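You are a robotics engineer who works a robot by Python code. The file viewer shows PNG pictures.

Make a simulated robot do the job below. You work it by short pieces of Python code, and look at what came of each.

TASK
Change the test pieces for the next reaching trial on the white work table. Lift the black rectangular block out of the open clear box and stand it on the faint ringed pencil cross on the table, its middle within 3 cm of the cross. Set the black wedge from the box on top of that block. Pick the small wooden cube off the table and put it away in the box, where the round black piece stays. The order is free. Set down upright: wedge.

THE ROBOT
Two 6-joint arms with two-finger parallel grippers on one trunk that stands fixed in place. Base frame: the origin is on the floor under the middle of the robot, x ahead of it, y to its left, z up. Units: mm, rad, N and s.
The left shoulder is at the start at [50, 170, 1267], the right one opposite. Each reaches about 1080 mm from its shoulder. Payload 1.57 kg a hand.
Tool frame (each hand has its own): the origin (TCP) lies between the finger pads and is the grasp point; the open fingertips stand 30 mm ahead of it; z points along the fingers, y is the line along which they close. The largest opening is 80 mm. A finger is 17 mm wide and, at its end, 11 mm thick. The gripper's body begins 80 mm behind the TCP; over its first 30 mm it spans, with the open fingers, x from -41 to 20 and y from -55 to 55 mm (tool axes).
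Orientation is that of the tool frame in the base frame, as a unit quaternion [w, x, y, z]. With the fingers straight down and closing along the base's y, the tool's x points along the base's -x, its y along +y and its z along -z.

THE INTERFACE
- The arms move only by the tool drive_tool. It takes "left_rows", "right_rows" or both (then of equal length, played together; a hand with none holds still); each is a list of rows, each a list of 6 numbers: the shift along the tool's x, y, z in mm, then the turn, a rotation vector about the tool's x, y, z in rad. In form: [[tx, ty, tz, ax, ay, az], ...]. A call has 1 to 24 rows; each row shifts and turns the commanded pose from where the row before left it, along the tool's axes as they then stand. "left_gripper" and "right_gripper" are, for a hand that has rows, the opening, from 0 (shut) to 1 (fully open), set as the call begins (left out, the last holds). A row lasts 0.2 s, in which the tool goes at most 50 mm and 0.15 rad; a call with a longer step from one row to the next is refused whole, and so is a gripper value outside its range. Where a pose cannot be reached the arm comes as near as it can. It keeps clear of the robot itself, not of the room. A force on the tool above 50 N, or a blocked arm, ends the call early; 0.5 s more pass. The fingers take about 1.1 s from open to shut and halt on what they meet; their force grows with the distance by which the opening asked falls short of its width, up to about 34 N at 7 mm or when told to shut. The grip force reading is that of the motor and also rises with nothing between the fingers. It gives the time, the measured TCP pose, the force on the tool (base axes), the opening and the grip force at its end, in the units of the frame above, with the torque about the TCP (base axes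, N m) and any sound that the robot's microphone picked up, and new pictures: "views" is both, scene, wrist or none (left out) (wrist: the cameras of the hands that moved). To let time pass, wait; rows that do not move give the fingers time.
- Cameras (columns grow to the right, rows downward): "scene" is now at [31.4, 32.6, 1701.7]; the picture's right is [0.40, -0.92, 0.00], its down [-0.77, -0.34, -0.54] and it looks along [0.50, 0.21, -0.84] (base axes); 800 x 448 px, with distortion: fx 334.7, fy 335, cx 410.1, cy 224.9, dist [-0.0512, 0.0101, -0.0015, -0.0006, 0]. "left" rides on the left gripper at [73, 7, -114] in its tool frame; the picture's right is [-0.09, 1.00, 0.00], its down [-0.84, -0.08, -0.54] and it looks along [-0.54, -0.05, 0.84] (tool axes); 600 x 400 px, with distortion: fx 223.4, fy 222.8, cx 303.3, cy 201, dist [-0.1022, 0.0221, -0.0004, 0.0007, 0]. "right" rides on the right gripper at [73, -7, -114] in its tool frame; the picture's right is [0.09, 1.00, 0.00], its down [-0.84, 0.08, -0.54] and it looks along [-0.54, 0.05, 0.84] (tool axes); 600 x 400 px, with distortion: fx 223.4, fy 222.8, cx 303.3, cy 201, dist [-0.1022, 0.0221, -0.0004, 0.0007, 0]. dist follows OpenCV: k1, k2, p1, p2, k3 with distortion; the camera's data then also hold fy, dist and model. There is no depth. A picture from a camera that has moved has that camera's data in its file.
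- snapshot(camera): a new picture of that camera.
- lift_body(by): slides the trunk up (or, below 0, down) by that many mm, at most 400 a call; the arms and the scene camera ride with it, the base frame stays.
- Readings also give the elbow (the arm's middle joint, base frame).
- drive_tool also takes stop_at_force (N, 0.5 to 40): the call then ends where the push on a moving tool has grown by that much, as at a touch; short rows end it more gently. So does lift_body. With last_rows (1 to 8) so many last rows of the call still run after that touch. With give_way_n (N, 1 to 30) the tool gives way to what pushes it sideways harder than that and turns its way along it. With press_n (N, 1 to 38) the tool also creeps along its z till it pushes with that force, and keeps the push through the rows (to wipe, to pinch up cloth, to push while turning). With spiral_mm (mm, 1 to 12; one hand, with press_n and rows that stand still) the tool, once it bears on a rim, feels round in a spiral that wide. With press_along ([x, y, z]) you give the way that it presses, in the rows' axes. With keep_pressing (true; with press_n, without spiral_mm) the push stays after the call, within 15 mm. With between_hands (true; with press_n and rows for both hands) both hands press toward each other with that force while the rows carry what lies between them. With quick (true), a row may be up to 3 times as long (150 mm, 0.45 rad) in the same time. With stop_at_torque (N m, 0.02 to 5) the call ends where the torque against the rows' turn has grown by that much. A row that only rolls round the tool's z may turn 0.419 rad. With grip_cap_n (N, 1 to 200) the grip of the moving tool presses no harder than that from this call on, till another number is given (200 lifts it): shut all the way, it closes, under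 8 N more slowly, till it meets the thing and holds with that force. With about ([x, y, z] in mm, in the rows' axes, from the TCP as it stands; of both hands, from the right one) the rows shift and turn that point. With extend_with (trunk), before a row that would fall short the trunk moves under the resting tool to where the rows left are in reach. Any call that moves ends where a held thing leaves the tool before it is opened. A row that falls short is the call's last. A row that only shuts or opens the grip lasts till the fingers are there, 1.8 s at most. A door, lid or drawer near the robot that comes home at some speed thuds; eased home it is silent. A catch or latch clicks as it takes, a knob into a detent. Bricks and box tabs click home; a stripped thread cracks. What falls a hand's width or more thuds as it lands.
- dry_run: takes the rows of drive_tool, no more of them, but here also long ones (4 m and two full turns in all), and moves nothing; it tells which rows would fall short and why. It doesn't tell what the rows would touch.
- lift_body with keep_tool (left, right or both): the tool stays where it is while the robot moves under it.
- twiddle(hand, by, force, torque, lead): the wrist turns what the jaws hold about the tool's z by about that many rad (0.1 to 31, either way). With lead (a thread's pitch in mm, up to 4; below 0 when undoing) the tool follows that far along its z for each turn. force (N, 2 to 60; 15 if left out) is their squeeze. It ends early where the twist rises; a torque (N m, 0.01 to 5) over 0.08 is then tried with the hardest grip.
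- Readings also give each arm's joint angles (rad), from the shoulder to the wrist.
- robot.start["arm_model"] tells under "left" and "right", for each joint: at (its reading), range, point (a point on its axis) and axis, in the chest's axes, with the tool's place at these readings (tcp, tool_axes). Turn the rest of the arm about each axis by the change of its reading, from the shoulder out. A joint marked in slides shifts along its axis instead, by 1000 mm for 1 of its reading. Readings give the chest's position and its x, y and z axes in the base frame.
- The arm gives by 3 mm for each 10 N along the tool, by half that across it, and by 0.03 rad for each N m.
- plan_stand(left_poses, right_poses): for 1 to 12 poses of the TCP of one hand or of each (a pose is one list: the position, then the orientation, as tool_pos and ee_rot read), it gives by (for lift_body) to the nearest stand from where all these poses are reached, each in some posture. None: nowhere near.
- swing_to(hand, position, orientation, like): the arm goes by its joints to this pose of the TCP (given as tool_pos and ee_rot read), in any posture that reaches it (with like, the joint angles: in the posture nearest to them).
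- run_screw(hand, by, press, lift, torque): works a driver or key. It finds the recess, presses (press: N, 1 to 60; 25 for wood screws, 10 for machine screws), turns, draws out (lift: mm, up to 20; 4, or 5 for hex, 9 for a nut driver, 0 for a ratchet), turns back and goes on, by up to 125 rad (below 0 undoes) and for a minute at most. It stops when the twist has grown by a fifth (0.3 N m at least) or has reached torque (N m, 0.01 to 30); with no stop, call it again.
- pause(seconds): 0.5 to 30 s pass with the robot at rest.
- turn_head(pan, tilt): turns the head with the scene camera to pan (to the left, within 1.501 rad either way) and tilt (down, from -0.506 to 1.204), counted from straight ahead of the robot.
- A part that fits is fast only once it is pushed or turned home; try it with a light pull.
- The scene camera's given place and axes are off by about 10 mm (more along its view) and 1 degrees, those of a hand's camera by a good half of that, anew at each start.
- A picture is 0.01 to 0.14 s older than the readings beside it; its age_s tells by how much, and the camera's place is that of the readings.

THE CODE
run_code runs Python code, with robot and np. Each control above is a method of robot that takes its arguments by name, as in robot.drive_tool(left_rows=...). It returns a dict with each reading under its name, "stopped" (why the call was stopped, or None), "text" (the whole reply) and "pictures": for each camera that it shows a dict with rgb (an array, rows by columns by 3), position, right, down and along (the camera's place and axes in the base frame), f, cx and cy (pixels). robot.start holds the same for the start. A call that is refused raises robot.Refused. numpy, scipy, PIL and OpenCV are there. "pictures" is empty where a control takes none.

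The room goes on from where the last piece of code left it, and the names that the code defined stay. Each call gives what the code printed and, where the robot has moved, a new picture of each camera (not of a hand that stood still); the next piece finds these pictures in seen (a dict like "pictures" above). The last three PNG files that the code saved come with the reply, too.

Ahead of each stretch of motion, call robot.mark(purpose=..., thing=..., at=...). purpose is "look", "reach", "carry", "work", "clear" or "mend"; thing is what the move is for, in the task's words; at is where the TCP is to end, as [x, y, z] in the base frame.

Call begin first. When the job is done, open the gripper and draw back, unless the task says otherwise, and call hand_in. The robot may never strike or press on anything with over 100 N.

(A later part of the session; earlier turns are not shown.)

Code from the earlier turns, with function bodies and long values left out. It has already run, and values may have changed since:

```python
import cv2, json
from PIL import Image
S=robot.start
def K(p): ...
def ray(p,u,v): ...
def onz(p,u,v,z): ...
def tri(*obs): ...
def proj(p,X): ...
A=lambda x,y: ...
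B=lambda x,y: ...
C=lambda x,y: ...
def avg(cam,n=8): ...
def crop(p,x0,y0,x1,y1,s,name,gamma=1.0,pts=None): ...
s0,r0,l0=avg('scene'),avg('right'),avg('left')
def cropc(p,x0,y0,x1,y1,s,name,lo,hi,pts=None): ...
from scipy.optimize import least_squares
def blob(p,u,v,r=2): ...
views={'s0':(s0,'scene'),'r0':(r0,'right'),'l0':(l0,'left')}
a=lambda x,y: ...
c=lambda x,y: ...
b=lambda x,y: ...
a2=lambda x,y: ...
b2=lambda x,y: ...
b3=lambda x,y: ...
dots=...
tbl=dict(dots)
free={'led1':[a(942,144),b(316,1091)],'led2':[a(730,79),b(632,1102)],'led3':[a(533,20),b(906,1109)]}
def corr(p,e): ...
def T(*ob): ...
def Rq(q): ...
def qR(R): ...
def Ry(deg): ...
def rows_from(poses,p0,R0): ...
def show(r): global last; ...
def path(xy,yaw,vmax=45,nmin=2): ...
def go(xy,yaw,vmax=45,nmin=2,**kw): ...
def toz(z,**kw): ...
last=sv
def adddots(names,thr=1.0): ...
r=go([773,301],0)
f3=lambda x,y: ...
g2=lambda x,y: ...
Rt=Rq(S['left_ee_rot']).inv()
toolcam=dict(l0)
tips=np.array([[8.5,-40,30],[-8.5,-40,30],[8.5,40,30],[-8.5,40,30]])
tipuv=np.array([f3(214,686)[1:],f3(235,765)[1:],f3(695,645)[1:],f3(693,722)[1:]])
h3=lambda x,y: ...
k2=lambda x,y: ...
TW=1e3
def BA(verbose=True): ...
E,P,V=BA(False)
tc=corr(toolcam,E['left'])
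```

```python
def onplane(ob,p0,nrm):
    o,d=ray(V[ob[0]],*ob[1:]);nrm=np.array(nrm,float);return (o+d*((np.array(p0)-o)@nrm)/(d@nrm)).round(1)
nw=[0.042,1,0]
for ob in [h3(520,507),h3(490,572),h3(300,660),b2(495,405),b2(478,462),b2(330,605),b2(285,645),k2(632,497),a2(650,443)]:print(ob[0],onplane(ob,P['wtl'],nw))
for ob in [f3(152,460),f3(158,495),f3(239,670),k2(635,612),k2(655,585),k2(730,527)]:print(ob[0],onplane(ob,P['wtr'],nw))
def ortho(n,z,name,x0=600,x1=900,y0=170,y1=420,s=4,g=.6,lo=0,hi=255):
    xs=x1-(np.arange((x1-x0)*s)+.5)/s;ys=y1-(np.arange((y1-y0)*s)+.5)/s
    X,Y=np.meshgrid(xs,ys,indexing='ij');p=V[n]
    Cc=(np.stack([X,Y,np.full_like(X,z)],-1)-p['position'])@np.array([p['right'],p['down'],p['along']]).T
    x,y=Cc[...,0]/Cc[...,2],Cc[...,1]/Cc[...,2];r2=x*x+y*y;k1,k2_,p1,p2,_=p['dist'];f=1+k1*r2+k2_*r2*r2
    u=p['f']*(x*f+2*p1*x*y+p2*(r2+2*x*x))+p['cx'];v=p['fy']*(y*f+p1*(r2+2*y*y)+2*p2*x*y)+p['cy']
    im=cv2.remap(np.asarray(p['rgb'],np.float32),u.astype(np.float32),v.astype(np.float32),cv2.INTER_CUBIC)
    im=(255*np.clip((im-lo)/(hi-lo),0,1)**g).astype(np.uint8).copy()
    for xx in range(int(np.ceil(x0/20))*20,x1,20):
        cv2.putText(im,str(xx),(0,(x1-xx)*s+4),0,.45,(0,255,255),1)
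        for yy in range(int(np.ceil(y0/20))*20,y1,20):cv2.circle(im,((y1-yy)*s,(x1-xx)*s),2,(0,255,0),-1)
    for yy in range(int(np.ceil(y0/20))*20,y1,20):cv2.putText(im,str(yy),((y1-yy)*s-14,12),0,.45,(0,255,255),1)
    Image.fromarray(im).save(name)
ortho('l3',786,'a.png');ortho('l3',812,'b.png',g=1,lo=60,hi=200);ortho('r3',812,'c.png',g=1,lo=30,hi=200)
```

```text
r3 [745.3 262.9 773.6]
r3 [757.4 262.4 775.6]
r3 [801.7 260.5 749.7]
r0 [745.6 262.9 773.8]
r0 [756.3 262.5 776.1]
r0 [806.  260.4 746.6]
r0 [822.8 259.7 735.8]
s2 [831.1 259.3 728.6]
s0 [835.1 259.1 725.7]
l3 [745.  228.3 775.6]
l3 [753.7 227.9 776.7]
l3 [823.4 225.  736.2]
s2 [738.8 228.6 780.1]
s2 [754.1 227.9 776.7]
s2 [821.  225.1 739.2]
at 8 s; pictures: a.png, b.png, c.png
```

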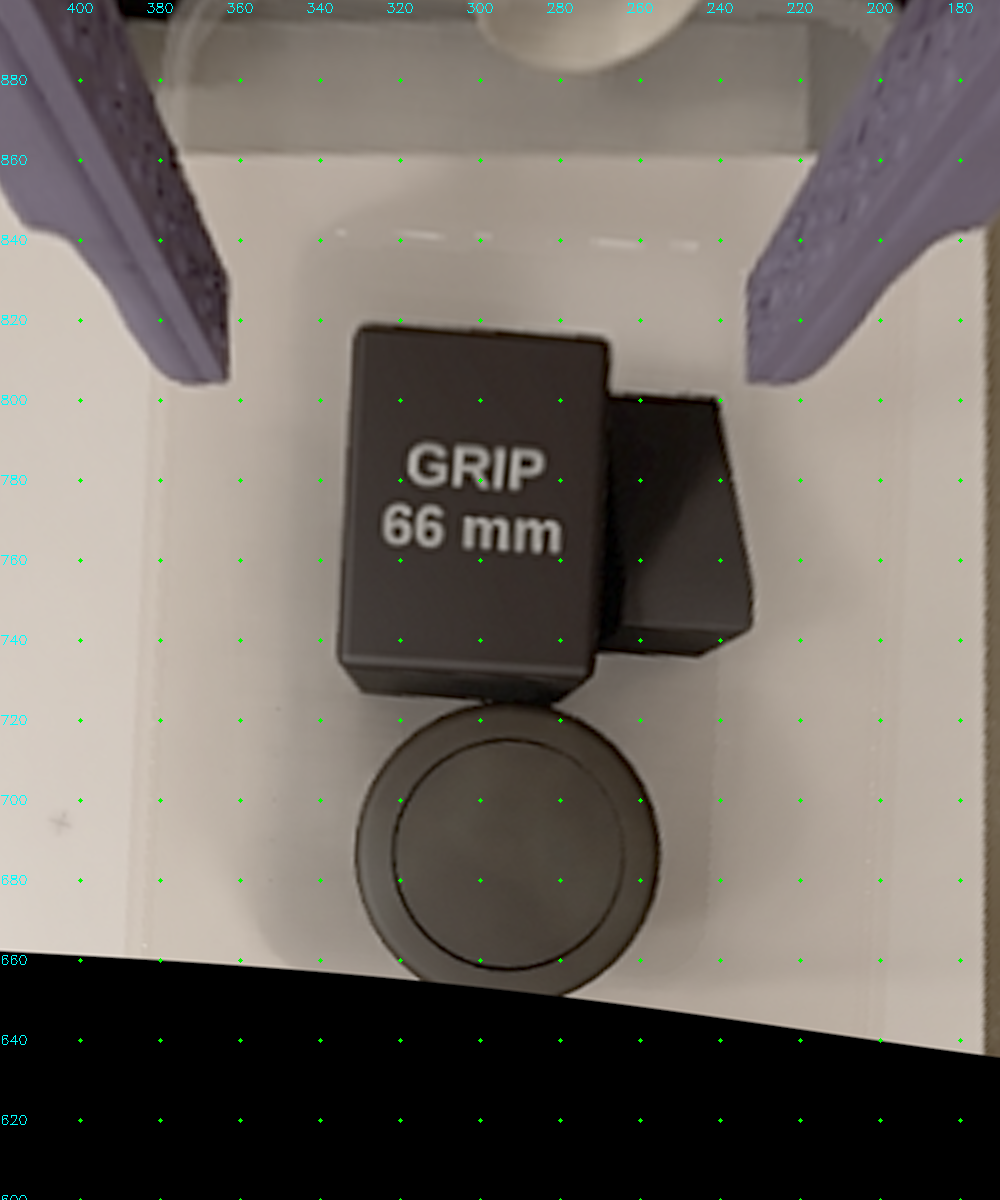

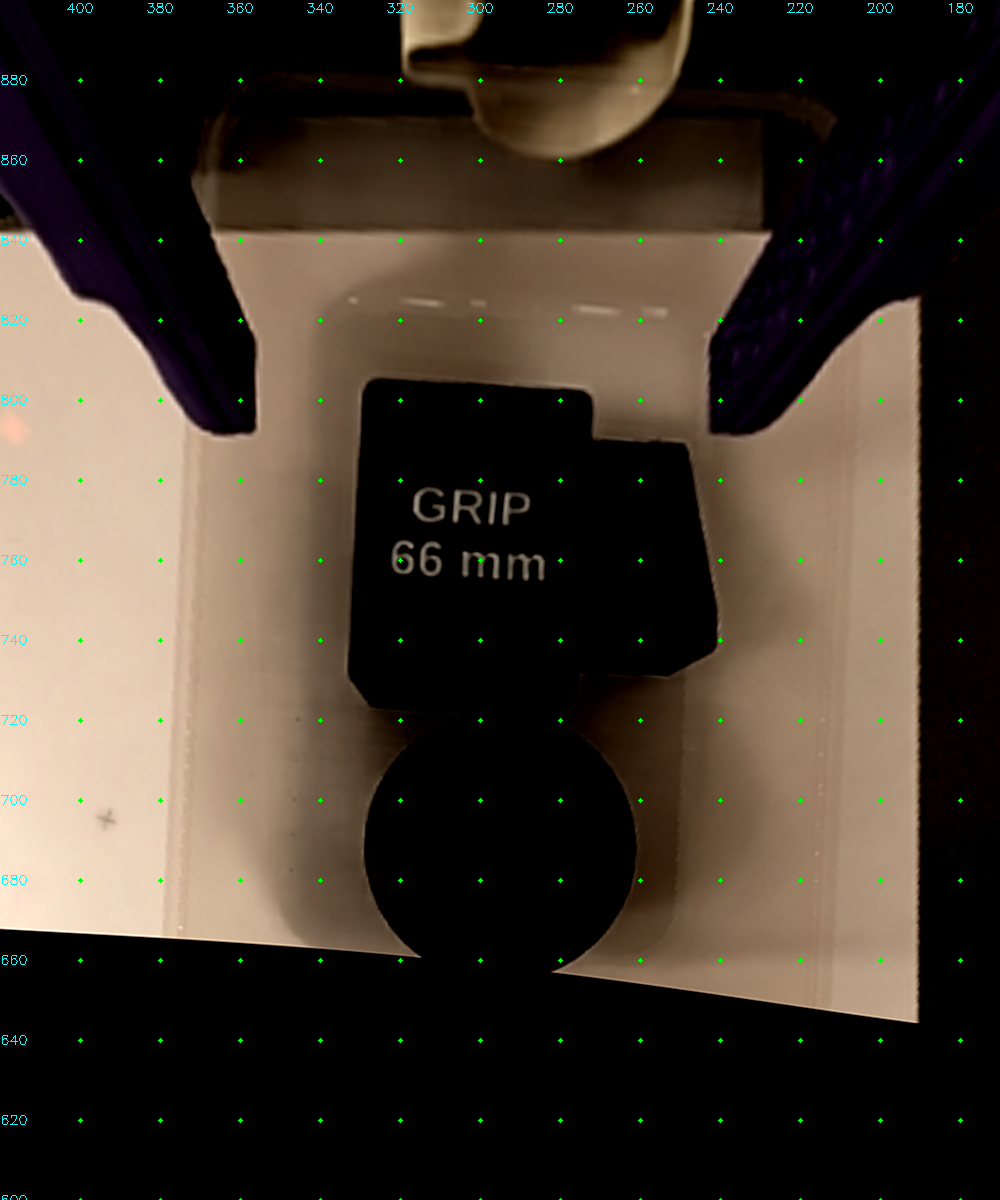

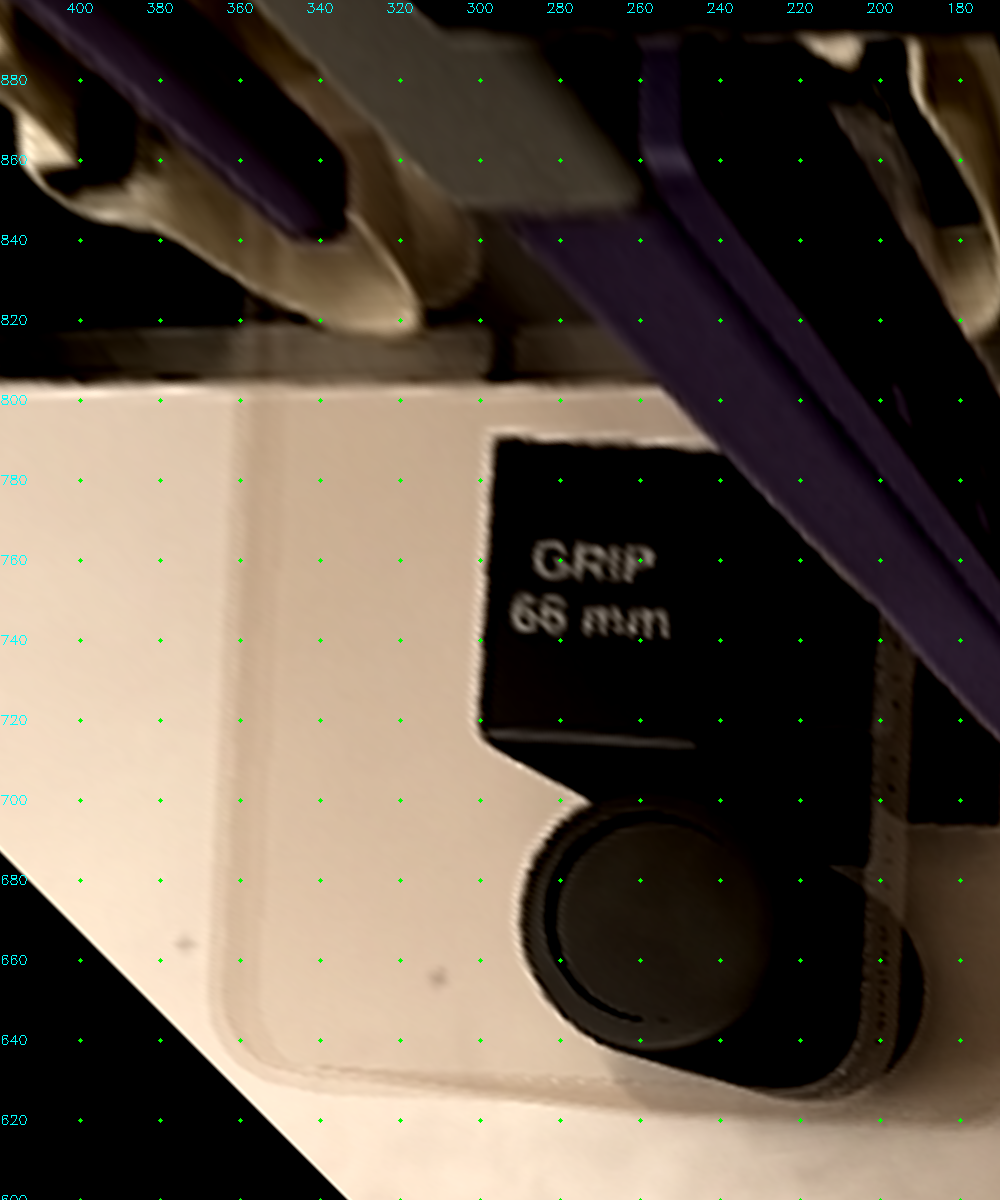

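```python
tp=np.array(last['left_tool_pos']);Rl=Rq(last['left_ee_rot'])
crop(V['r3'],420,240,540,360,9,'a.png',.5,pts=tp+Rl.apply(tips))
crop(V['l3'],130,160,270,340,6,'b.png',.5,pts=tp+Rl.apply(tips))
crop(V['s3'],415,70,475,140,14,'c.png',.5,pts=tp+Rl.apply(tips))
```

```text
at 8 s; pictures: a.png, b.png, c.png
```

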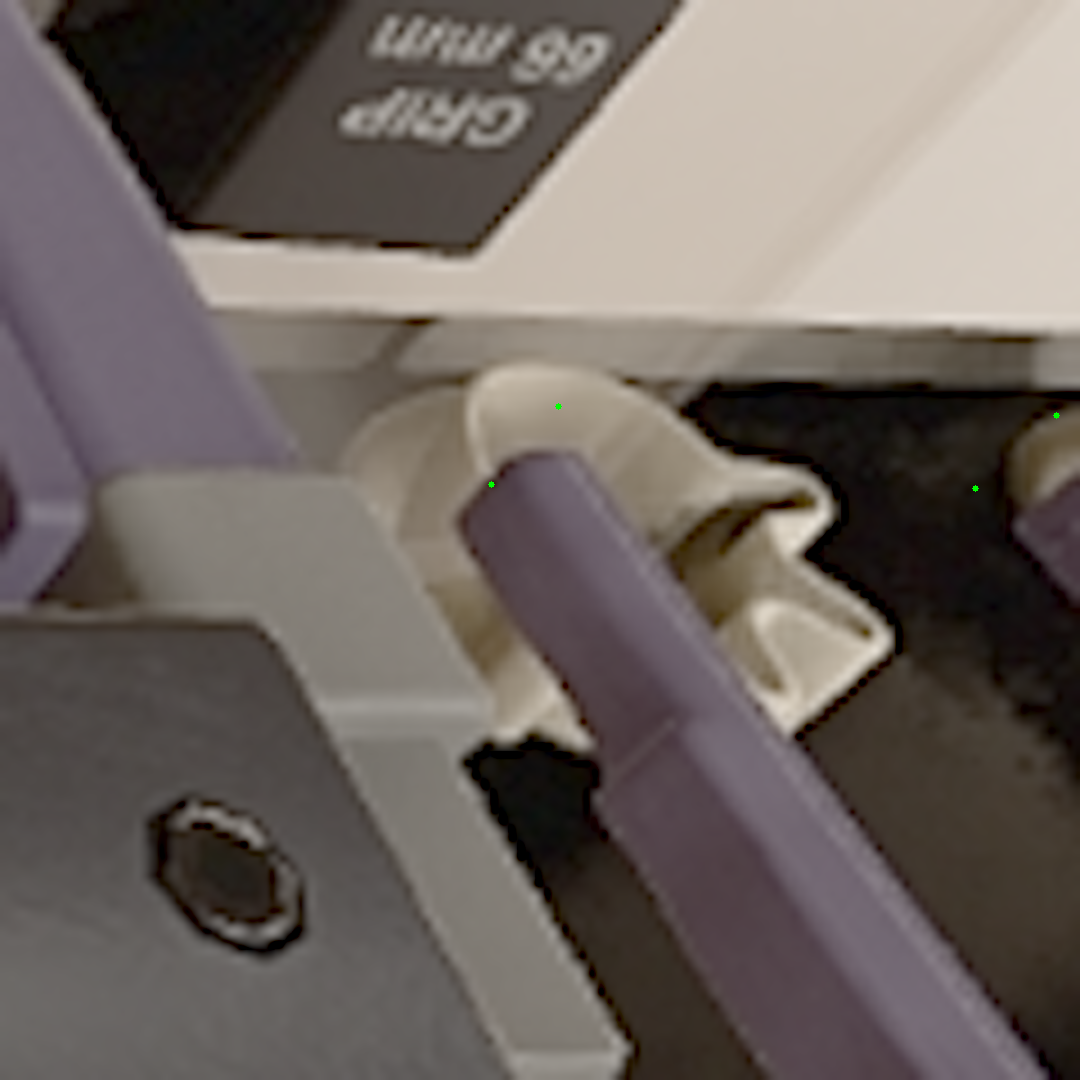

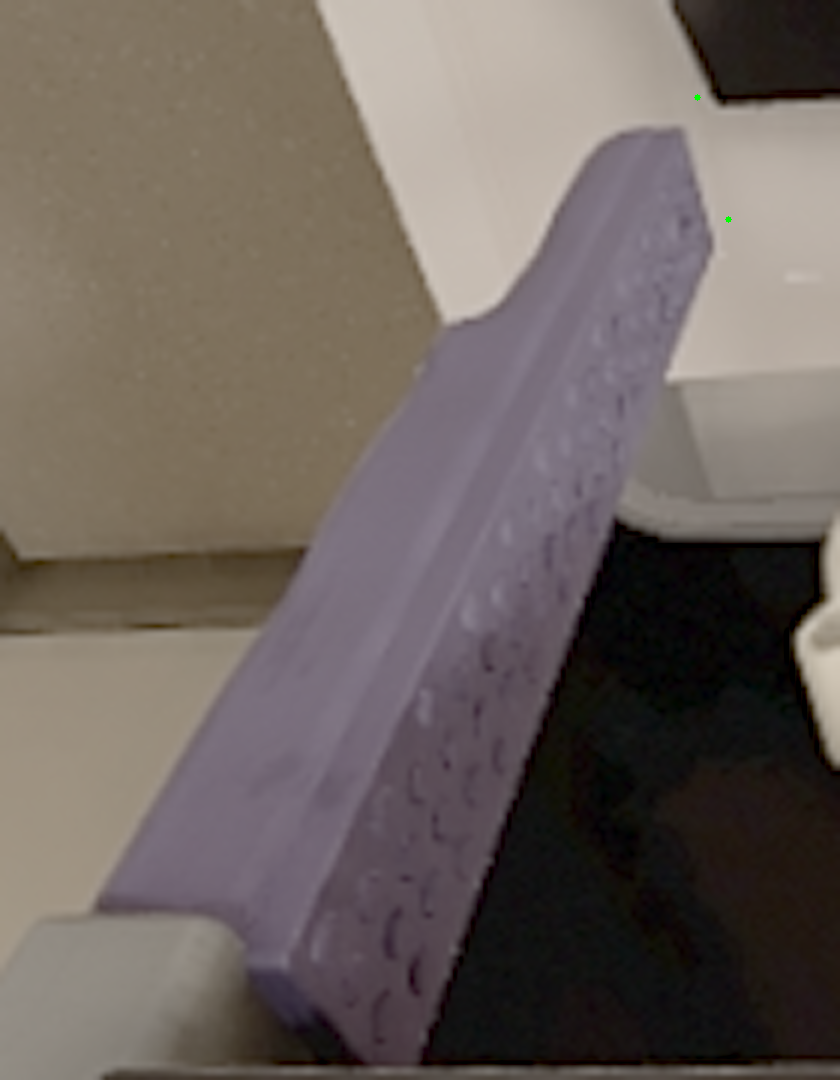

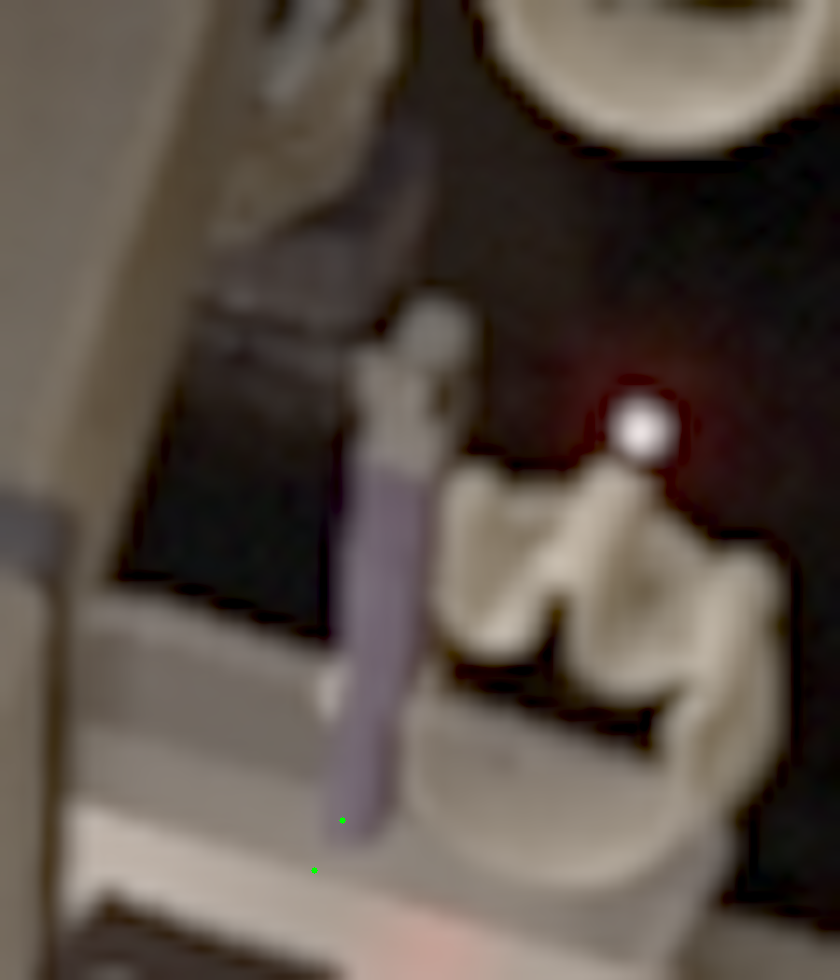

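```python
print('tip',T(('r3',420+580/9-.5,240+452/9-.5),('l3',130+682/6-.5,160+128/6-.5)),tp)
for x,y in [(682,128),(610,140),(545,245),(500,310),(445,330),(330,510),(230,690),(100,900),(290,965)]:
    print(onplane(('l3',130+x/6-.5,160+y/6-.5),tp+[-8,0,0],[1,0,0])-tp)
robot.mark(purpose='reach',thing='black rectangular block',at=[782,301,797])
go([782,301.2],-2.8)
toz(826)
r=toz(798,stop_at_force=3);print(r['text'][-300:])
views['l4']=(avg('left'),'left');views['r4']=(avg('right'),'right')
crop(views['l4'][0],150,90,450,330,4,'a.png',.5)
crop(views['r4'][0],400,150,600,400,4,'b.png',.5)
```

```text
tip (array([766.2, 261.4, 866. ]), [0.1, 0.1]) [773.8 302.  889.7]
[ -8.  -40.4 -23.2]
[ -8.  -48.6 -21.9]
[ -8.  -49.    0.6]
[ -8.  -49.7  11.9]
[ -8.  -54.1  14.6]
[ -8.  -54.4  38.5]
[ -8.  -53.6  56.1]
[ -8.  -53.9  71.6]
[ -8.  -39.8  75.6]
{'stopped': None, 'left_tool_pos': [783.5, 301.6, 889.4], 'left_ee_rot': [0.003, 0.024, 1.0, 0.001], 'left_ft_force': [1.0, 0.1, 0.6], 'left_ft_torque': [-0.05, 0.01, 0.0], 'left_grip_width': 80.0, 'left_grip_force': 0.0}
{'stopped': None, 'left_tool_pos': [782.9, 300.8, 826.5], 'left_ee_rot': [0.003, 0.024, 1.0, 0.001], 'left_ft_force': [0.1, -0.3, -0.3], 'left_ft_torque': [0.01, 0.01, 0.02], 'left_grip_width': 80.0, 'left_grip_force': 0.0}
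{'stopped': None, 'left_tool_pos': [781.5, 300.5, 798.0], 'left_ee_rot': [0.003, 0.024, 1.0, 0.001], 'left_ft_force': [-0.4, 0.8, -0.5], 'left_ft_torque': [0.0, -0.01, 0.03], 'left_grip_width': 80.0, 'left_grip_force': 0.1}
orce: 0.0
right_joint angles: [-0.339, 0.0, 0.113, 0.115, -0.002, -1.571, 0.34]
right_elbow: [548.5, 4.4, 1019.2]
trunk travel left (down, up): [-524.0, 446.0]
chest position: [0.9, 0.7, 1019.1]
chest axes: [[1.0, 0.0, -0.0007], [0.0, 1.0, -0.0005], [0.0007, 0.0005, 1.0]]
head pan, tilt: [0.41, 1.0]
at 12 s; pictures: scene, right, left, a.png, b.png
```

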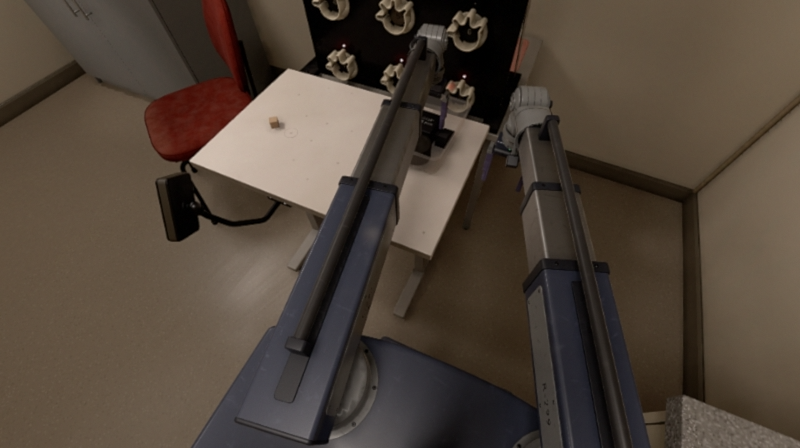

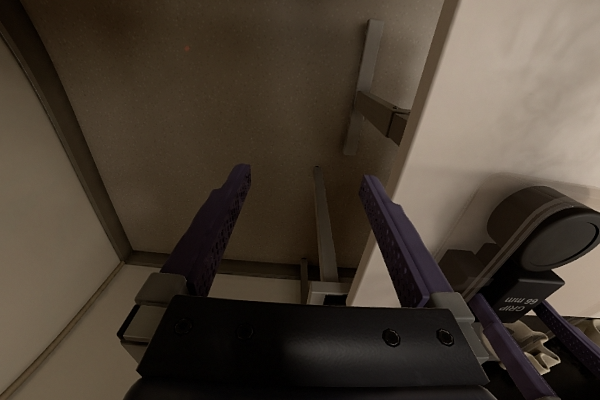

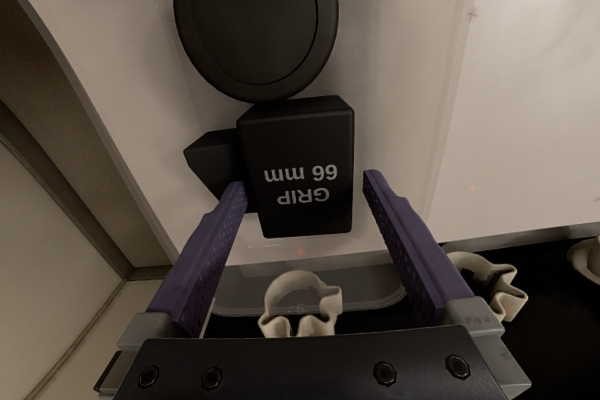

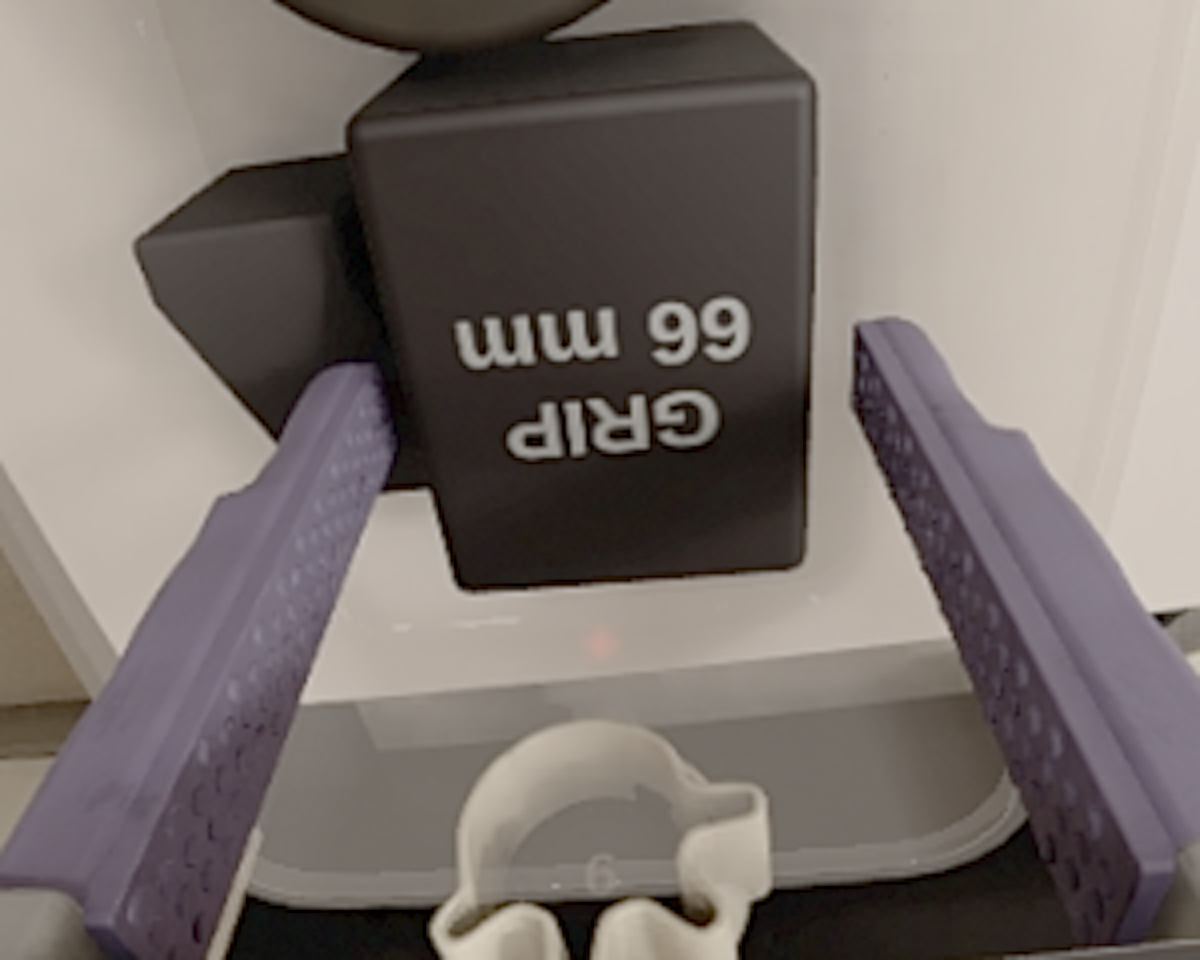

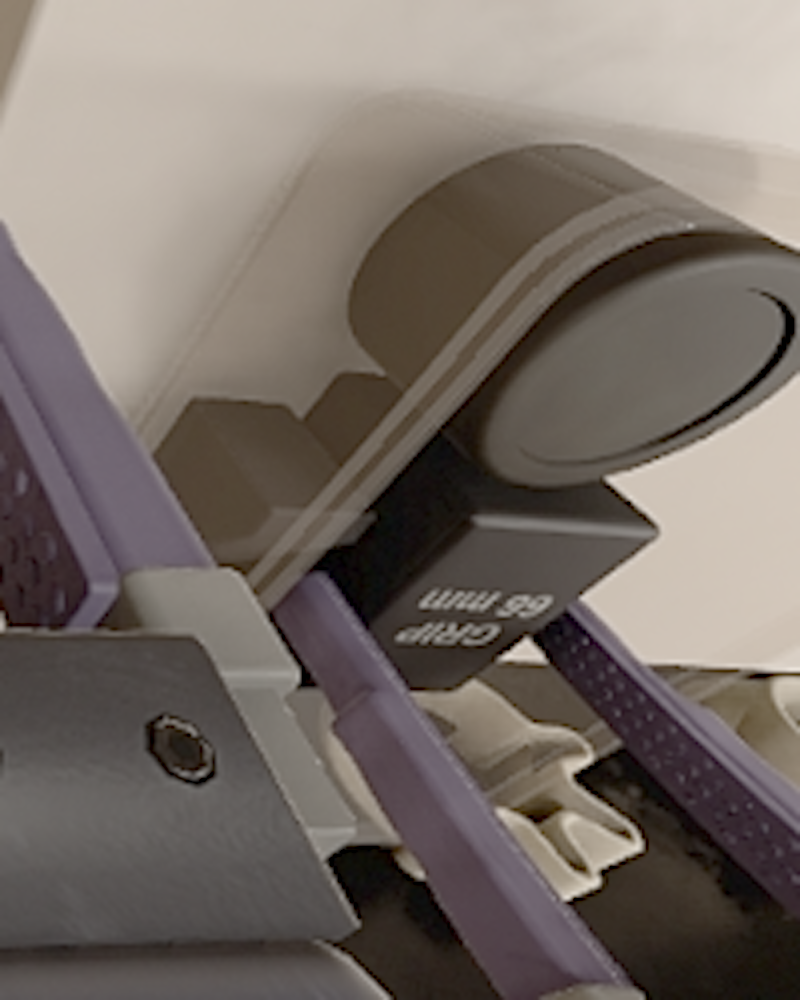

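```python
f4=lambda x,y:('l4',150+x/4-.5,90+y/4-.5)
g4=lambda x,y:('r4',400+x/4-.5,150+y/4-.5)
free['bfl']+=[f4(805,568)];free['bfr']+=[f4(460,592)];free['bnr']+=[f4(346,127),g4(470,518)];free['bnl']+=[f4(817,78),g4(660,528)]
free['wtr']+=[f4(133,242),g4(275,508)];free['wtl']+=[f4(328,214),g4(374,514)];free['wbr']+=[f4(230,170),g4(195,397)]
E,P,V=BA(False)
robot.mark(purpose='reach',thing='black rectangular block',at=[782,301,792])
r=toz(792,stop_at_force=3)
Z=[[0.]*6]
r=robot.drive_tool(left_rows=Z,left_gripper=0);show(r)
if r['left_grip_width']>58 and r['left_grip_force']>15:
    robot.mark(purpose='carry',thing='black rectangular block',at=[782,301,890])
    r=toz(890)
    views['l5']=(avg('left'),'left');views['r5']=(avg('right'),'right')
    crop(views['l5'][0],150,90,450,330,4,'a.png',.5)
    crop(views['r5'][0],400,150,600,400,4,'b.png',.5)
```

```text
scene [-2.1098  0.4597 10.0792 -0.0004  0.0056 -0.0062]
right [-2.2733  2.0687 -6.2395 -0.0075  0.0033 -0.0029]
left [ 1.061  -2.1246  2.9098  0.0074 -0.0032  0.0054]
ring [622.  690.4 726.7] [('s0', 0.2), ('l0', 0.1), ('l1', 0.1), ('l2', 0.1), ('s3', 0.1)]
led1 [998.4 261.8 808.6] [('s0', 0.3), ('r0', 0.1), ('l3', 0.2)]
led2 [998.1 482.6 809.3] [('s0', 0.1), ('r0', 0.2), ('r2', 0.2)]
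led3 [998.7 705.3 809. ] [('s0', 0.2), ('r0', 0.1), ('r2', 0.3), ('l3', 0.2)]
bfl [818.9 330.8 785.3] [('s0', 0.5), ('r0', 0.4), ('l3', 0.5), ('r2', 0.3), ('s2', 0.5), ('r3', 0.2), ('l4', 0.1)]
bfr [813.6 267.9 787.4] [('s0', 0.2), ('r0', 0.4), ('l3', 0.9), ('r2', 0.8), ('s2', 0.2), ('r3', 0.7), ('l4', 0.2)]
bnr [730.9 271.9 785.8] [('s0', 0.6), ('r0', 0.3), ('l3', 0.5), ('r2', 0.8), ('s2', 0.6), ('r3', 0.4), ('l4', 0.2), ('r4', 0.6)]
bnl [734.3 335.2 785.5] [('s0', 0.7), ('r0', 0.3), ('l3', 0.3), ('r2', 0.4), ('s2', 0.5), ('r3', 0.6), ('l4', 0.2), ('r4', 0.4)]
wtr [744.7 228.2 774.1] [('l3', 0.8), ('s2', 0.6), ('r0', 0.4), ('s0', 0.6), ('l4', 0.1), ('r4', 0.5)]
wtl [745.7 261.7 774. ] [('l3', 0.9), ('s2', 0.4), ('r3', 0.7), ('r0', 0.4), ('l4', 0.6), ('r4', 0.5)]
wbr [744.9 228.2 731. ] [('l3', 0.8), ('s2', 1.0), ('r3', 0.5), ('r0', 0.3), ('l4', 0.2), ('r4', 0.2)]
wfr [823.1 224.8 736.5] [('l3', 0.1), ('s2', 0.2), ('s0', 0.4)]
cost 41.04565491855161 sd [2.512 2.542 3.884 0.002 0.002 0.002 3.639 3.201 2.739]
{'stopped': None, 'left_tool_pos': [782.6, 300.8, 790.7], 'left_ee_rot': [0.003, 0.024, 1.0, 0.001], 'left_ft_force': [-1.5, 0.6, -0.7], 'left_ft_torque': [0.04, -0.04, -0.02], 'left_grip_width': 80.0, 'left_grip_force': 0.0}
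{'stopped': None, 'left_tool_pos': [782.4, 300.9, 791.0], 'left_ee_rot': [0.003, 0.024, 1.0, 0.001], 'left_ft_force': [0.1, 0.2, 0.8], 'left_ft_torque': [0.0, -0.05, -0.02], 'left_grip_width': 65.5, 'left_grip_force': 34.0}
{'stopped': None, 'left_tool_pos': [781.9, 300.6, 892.3], 'left_ee_rot': [0.002, 0.024, 1.0, 0.0], 'left_ft_force': [-0.8, 0.6, -1.1], 'left_ft_torque': [0.02, 0.0, -0.04], 'left_grip_width': 65.5, 'left_grip_force': 33.5}
at 16 s; pictures: scene, right, left, a.png, b.png
```

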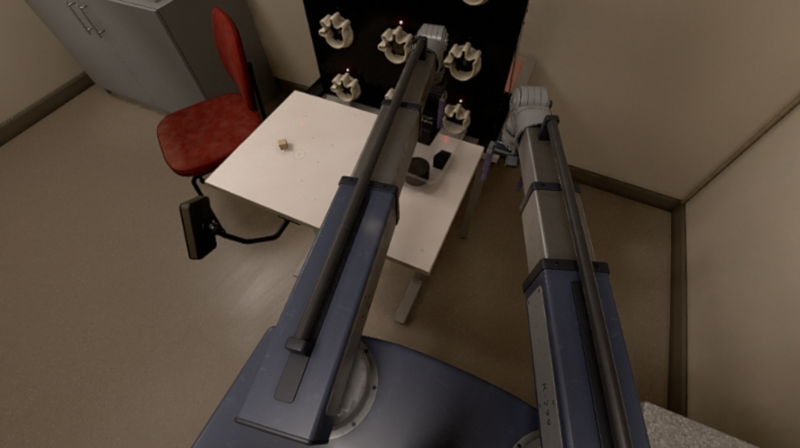

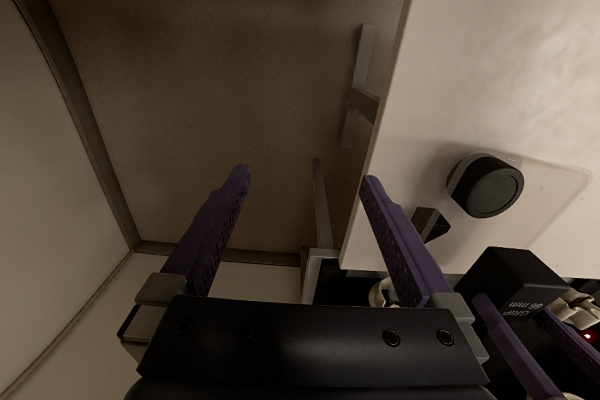

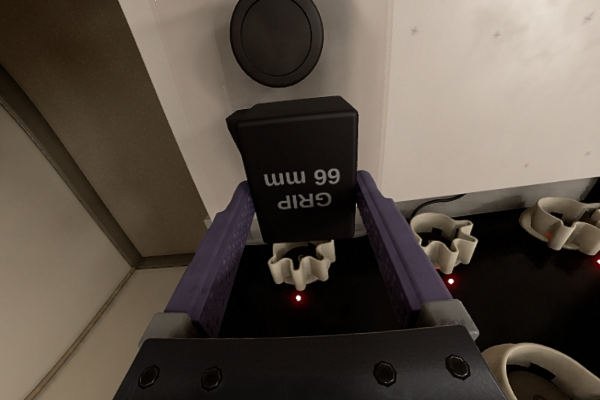

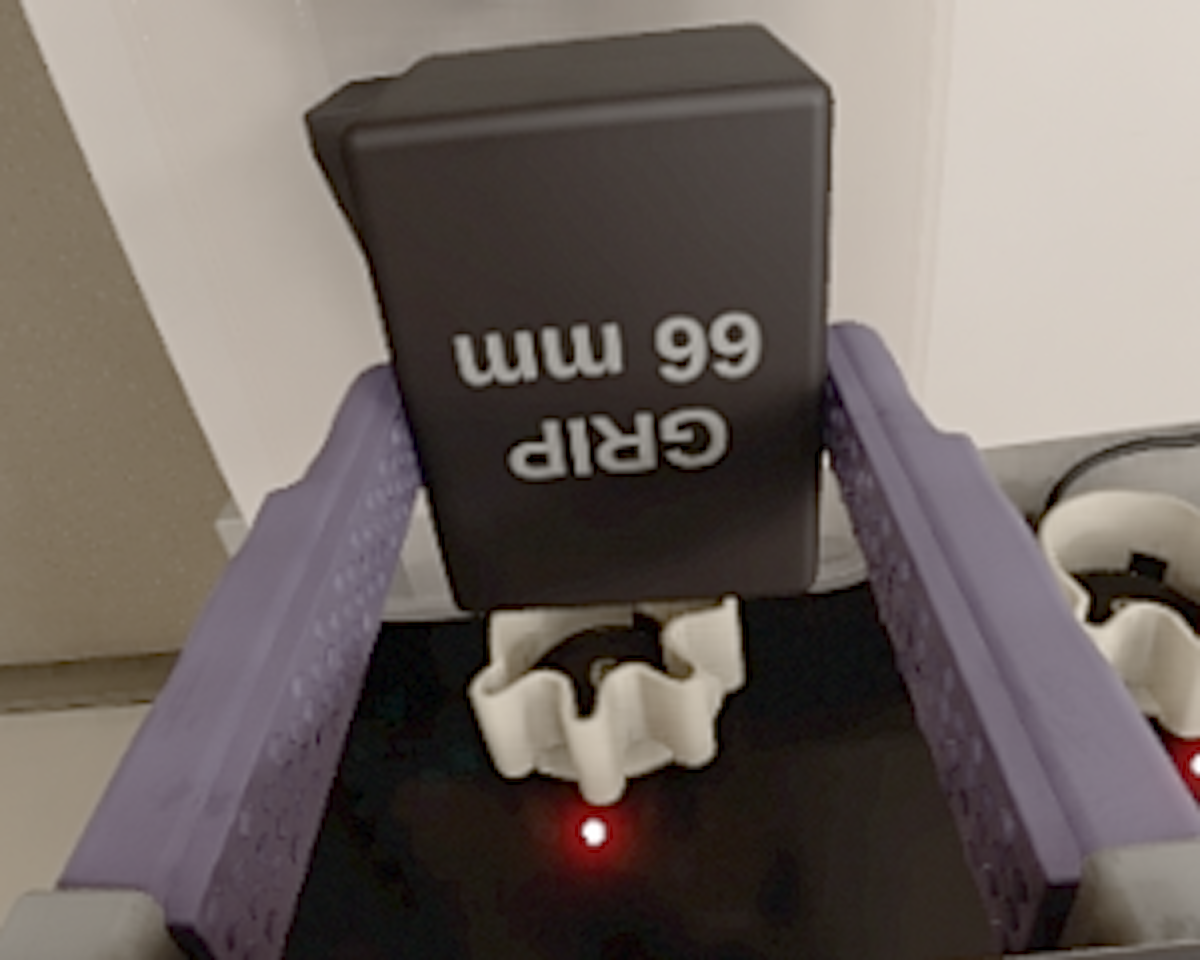

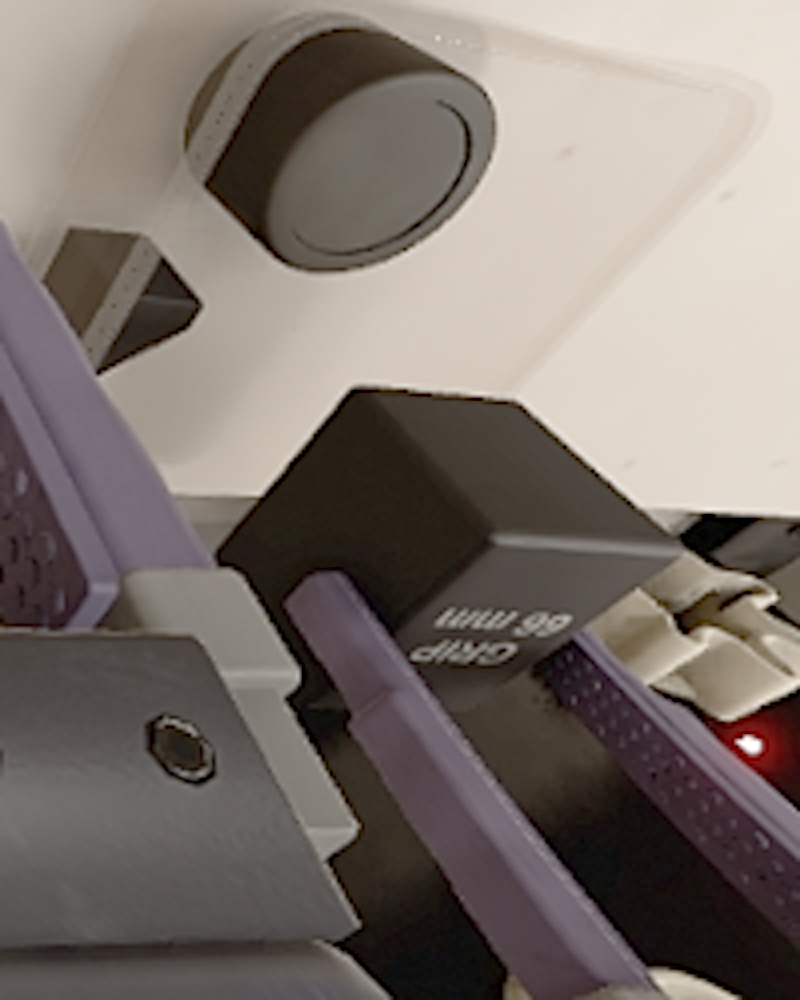

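```python
for x,y in [(545,425),(712,530),(495,680),(335,555)]:print(onz(V['l0'],345+x/30-.5,252+y/30-.5,747).round(1))
for x,y in [(497,212),(655,350),(292,350)]:print(onz(V['l0'],345+x/30-.5,252+y/30-.5,726.7).round(1))
robot.mark(purpose='carry',thing='black rectangular block',at=[630,688,789])
r=go([630,688],-2.8,vmax=40);print(r['text'])
views['l6']=(avg('left'),'left');views['s6']=(avg('scene'),'scene');views['r6']=(avg('right'),'right')
crop(views['l6'][0],330,100,420,190,11,'a.png',.9)
crop(views['s6'][0],385,105,470,195,11,'b.png',.5)
```

```text
[617.8 759.  747. ]
[634.3 775.4 747. ]
[653.3 756.2 747. ]
[633.5 740.4 747. ]
[611.5 758.5 726.7]
[632.3 774.5 726.7]
[628.2 740.  726.7]
{'stopped': 'stopped in row 9 (left hand): the held thing left the tool; the commanded pose is now the measured one', 'left_tool_pos': [675.9, 566.0, 890.8], 'left_ee_rot': [0.0, 0.024, 1.0, 0.0], 'left_ft_force': [0.4, -0.1, 0.6], 'left_ft_torque': [-0.02, 0.01, 0.0], 'left_grip_width': 2.7, 'left_grip_force': 0.0}
clock: 18.7
left_tool_pos: [675.9, 566.0, 890.8]
left_ee_rot: [0.0, 0.024, 1.0, 0.0]
left_ft_force: [0.4, -0.1, 0.6]
left_ft_torque: [-0.02, 0.01, 0.0]
left_grip_width: 2.7
left_grip_force: 0.0
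left_joint angles: [0.564, 0.0, 0.175, 0.166, -0.003, -1.569, -0.613]
left_elbow: [592.9, 509.6, 1111.4]
right_tool_pos: [643.5, 39.1, 890.5]
right_ee_rot: [0.0, 0.0, 1.0, -0.001]
right_ft_force: [-0.2, -0.5, -1.0]
right_ft_torque: [-0.03, -0.01, -0.02]
right_grip_width: 79.8
right_grip_force: 0.1
right_joint angles: [-0.34, 0.0, 0.113, 0.115, -0.002, -1.571, 0.34]
right_elbow: [548.9, 5.4, 1113.3]
left joints allow a turn about the tool's z of: [2.269, -3.491]
trunk travel left (down, up): [-617.0, 353.0]
chest position: [0.3, -0.1, 1110.9]
chest axes: [[1.0, 0.0001, -0.0006], [-0.0001, 1.0, -0.0009], [0.0006, 0.0009, 1.0]]
head pan, tilt: [0.41, 1.0]
stopped in row 9 (left hand): the held thing left the tool; the commanded pose is now the measured one
at 19 s; pictures: scene, left, a.png, b.png
```

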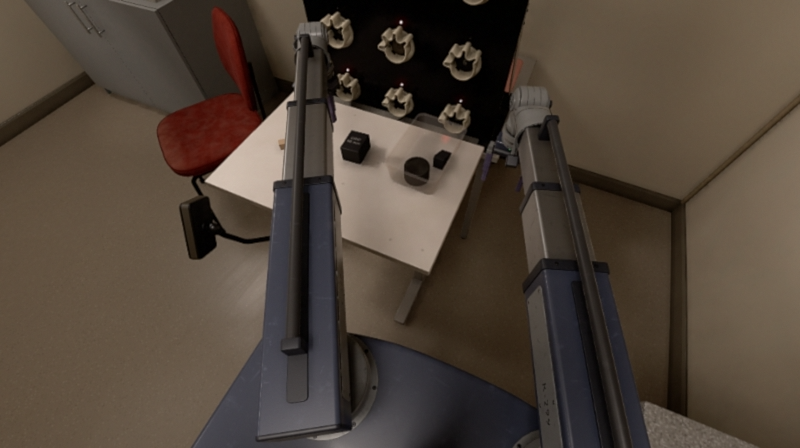

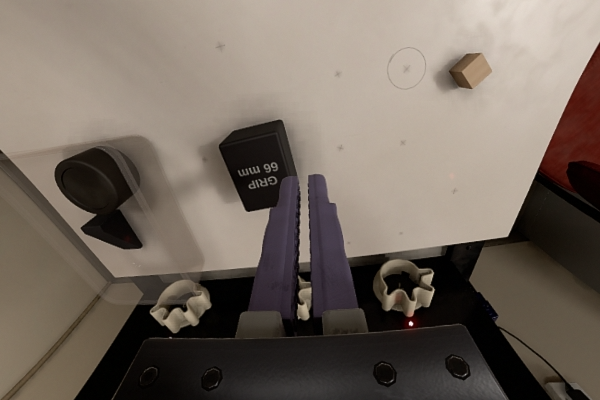

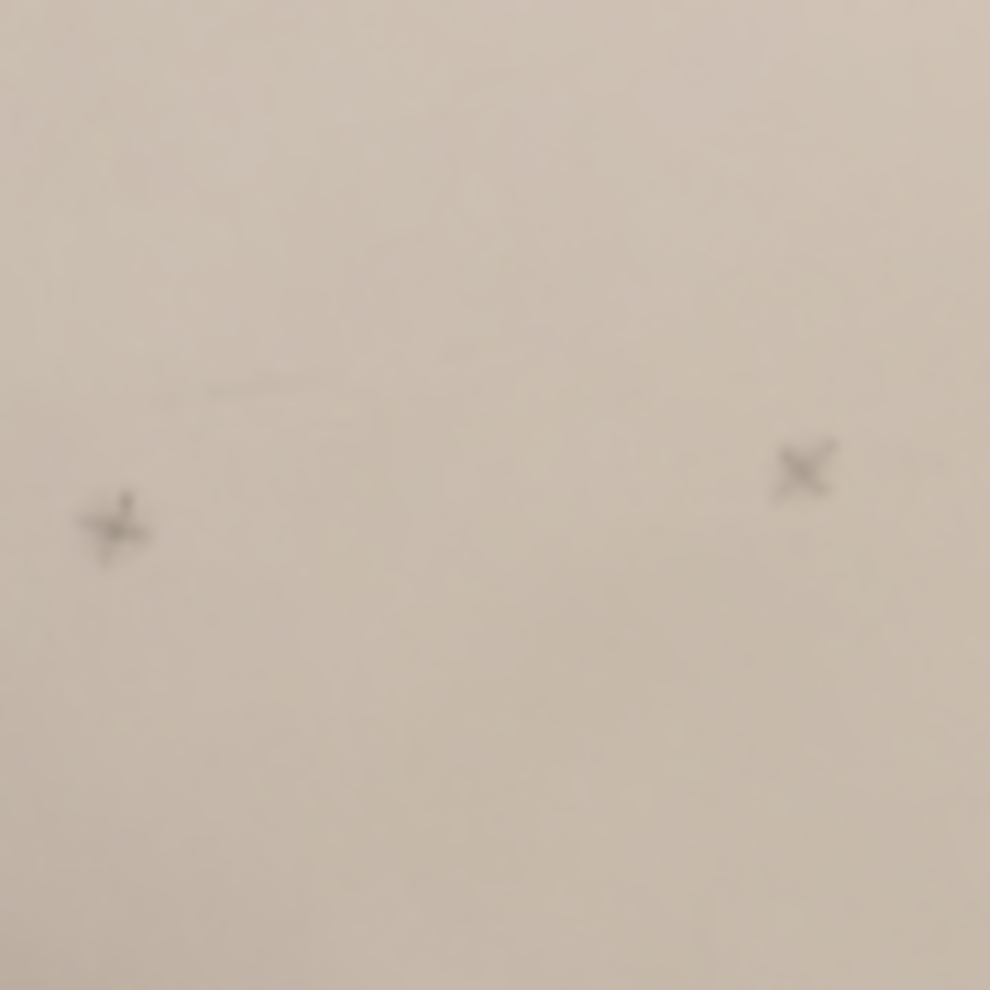

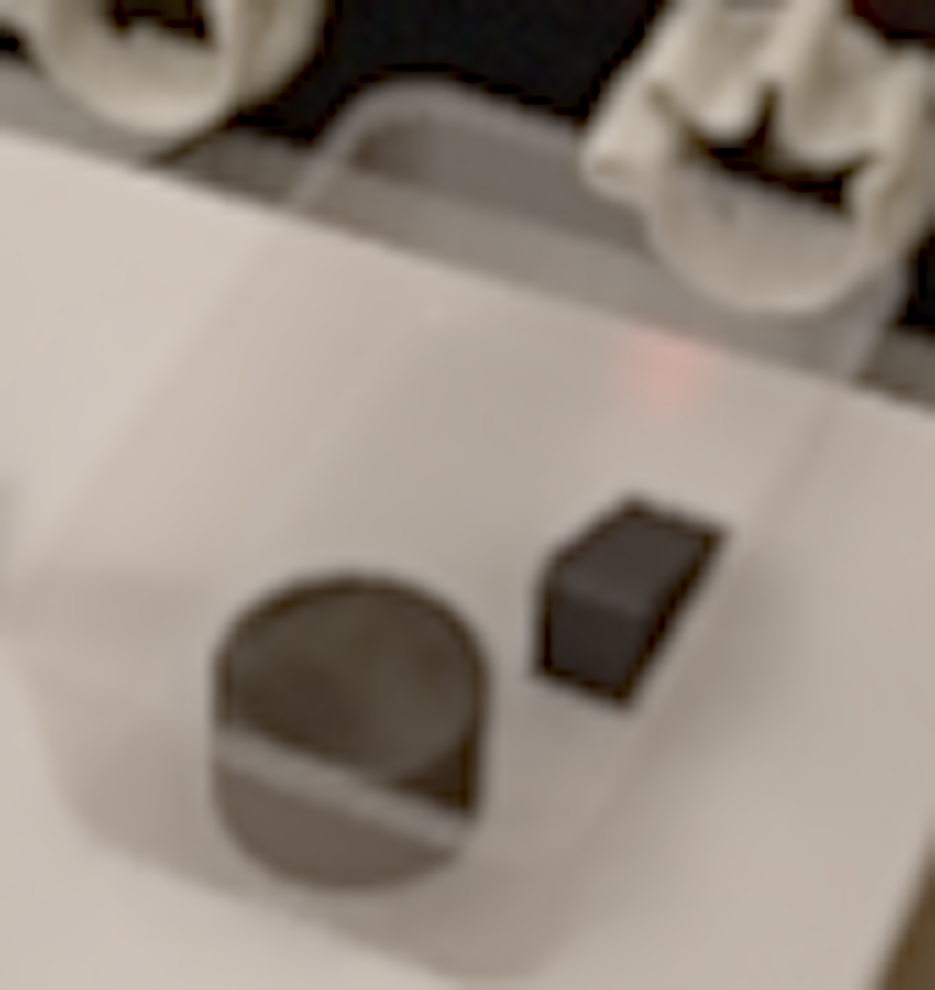

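```python
adddots(['l6','s6','r6','l5'],thr=3)
E,P,V=BA(False)
ortho('l6',784,'a.png',640,800,430,590,6,.5)
ortho('l6',751,'b.png',590,690,710,810,9,.9)
ortho('s6',784,'c.png',640,800,430,590,6,.5)
```

```text
l6 ring -0.9 -1.3 15.5
l6 d3 -0.9 -1.7 16.6
l6 d4 -0.5 -1.4 14.8
l6 d9 -0.9 -1.7 15.6
l6 d11 -0.7 -1.1 13.0
s6 d4 0.1 0.0 6.0
s6 d10 -0.1 0.2 3.6
r6 d10 -0.1 -0.0 7.4
l5 d5 0.9 -0.8 16.7
l5 d6 0.9 -0.6 14.5
l5 d10 1.1 -0.4 14.4
l5 d11 1.4 -0.4 13.0
scene [-2.7085  0.119  10.109  -0.0011  0.0059 -0.0071]
right [-2.0268  2.0227 -6.0887 -0.0069  0.004  -0.0043]
left [ 1.0321 -2.2494  2.7116  0.0082 -0.0035  0.0044]
ring [621.  690.2 726.6] [('s0', 0.2), ('l0', 0.1), ('l1', 0.1), ('l2', 0.0), ('s3', 0.1), ('l6', 0.1)]
led1 [997.3 262.2 808.5] [('s0', 0.3), ('r0', 0.1), ('l3', 0.2)]
led2 [996.8 482.8 809.1] [('s0', 0.0), ('r0', 0.2), ('r2', 0.2)]
led3 [997.  705.  808.8] [('s0', 0.1), ('r0', 0.1), ('r2', 0.2), ('l3', 0.2)]
bfl [818.  330.9 785.3] [('s0', 0.5), ('r0', 0.4), ('l3', 0.5), ('r2', 0.4), ('s2', 0.5), ('r3', 0.2), ('l4', 0.2)]
bfr [812.8 268.1 787.4] [('s0', 0.2), ('r0', 0.4), ('l3', 0.9), ('r2', 0.8), ('s2', 0.2), ('r3', 0.8), ('l4', 0.2)]
bnr [730.2 272.  785.8] [('s0', 0.6), ('r0', 0.3), ('l3', 0.5), ('r2', 0.8), ('s2', 0.5), ('r3', 0.4), ('l4', 0.2), ('r4', 0.6)]
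bnl [733.6 335.3 785.4] [('s0', 0.7), ('r0', 0.3), ('l3', 0.3), ('r2', 0.4), ('s2', 0.5), ('r3', 0.6), ('l4', 0.2), ('r4', 0.4)]
wtr [744.1 228.3 774.2] [('l3', 0.8), ('s2', 0.6), ('r0', 0.5), ('s0', 0.6), ('l4', 0.1), ('r4', 0.5)]
wtl [745.  261.8 774. ] [('l3', 0.9), ('s2', 0.4), ('r3', 0.7), ('r0', 0.4), ('l4', 0.6), ('r4', 0.5)]
wbr [744.2 228.3 731.1] [('l3', 0.8), ('s2', 0.9), ('r3', 0.6), ('r0', 0.3), ('l4', 0.2), ('r4', 0.2)]
wfr [822.3 225.  736.5] [('l3', 0.1), ('s2', 0.2), ('s0', 0.4)]
cost 45.97584473992174 sd [2.492 2.531 3.841 0.001 0.001 0.002 3.583 3.123 2.661]
at 19 s; pictures: a.png, b.png, c.png
```

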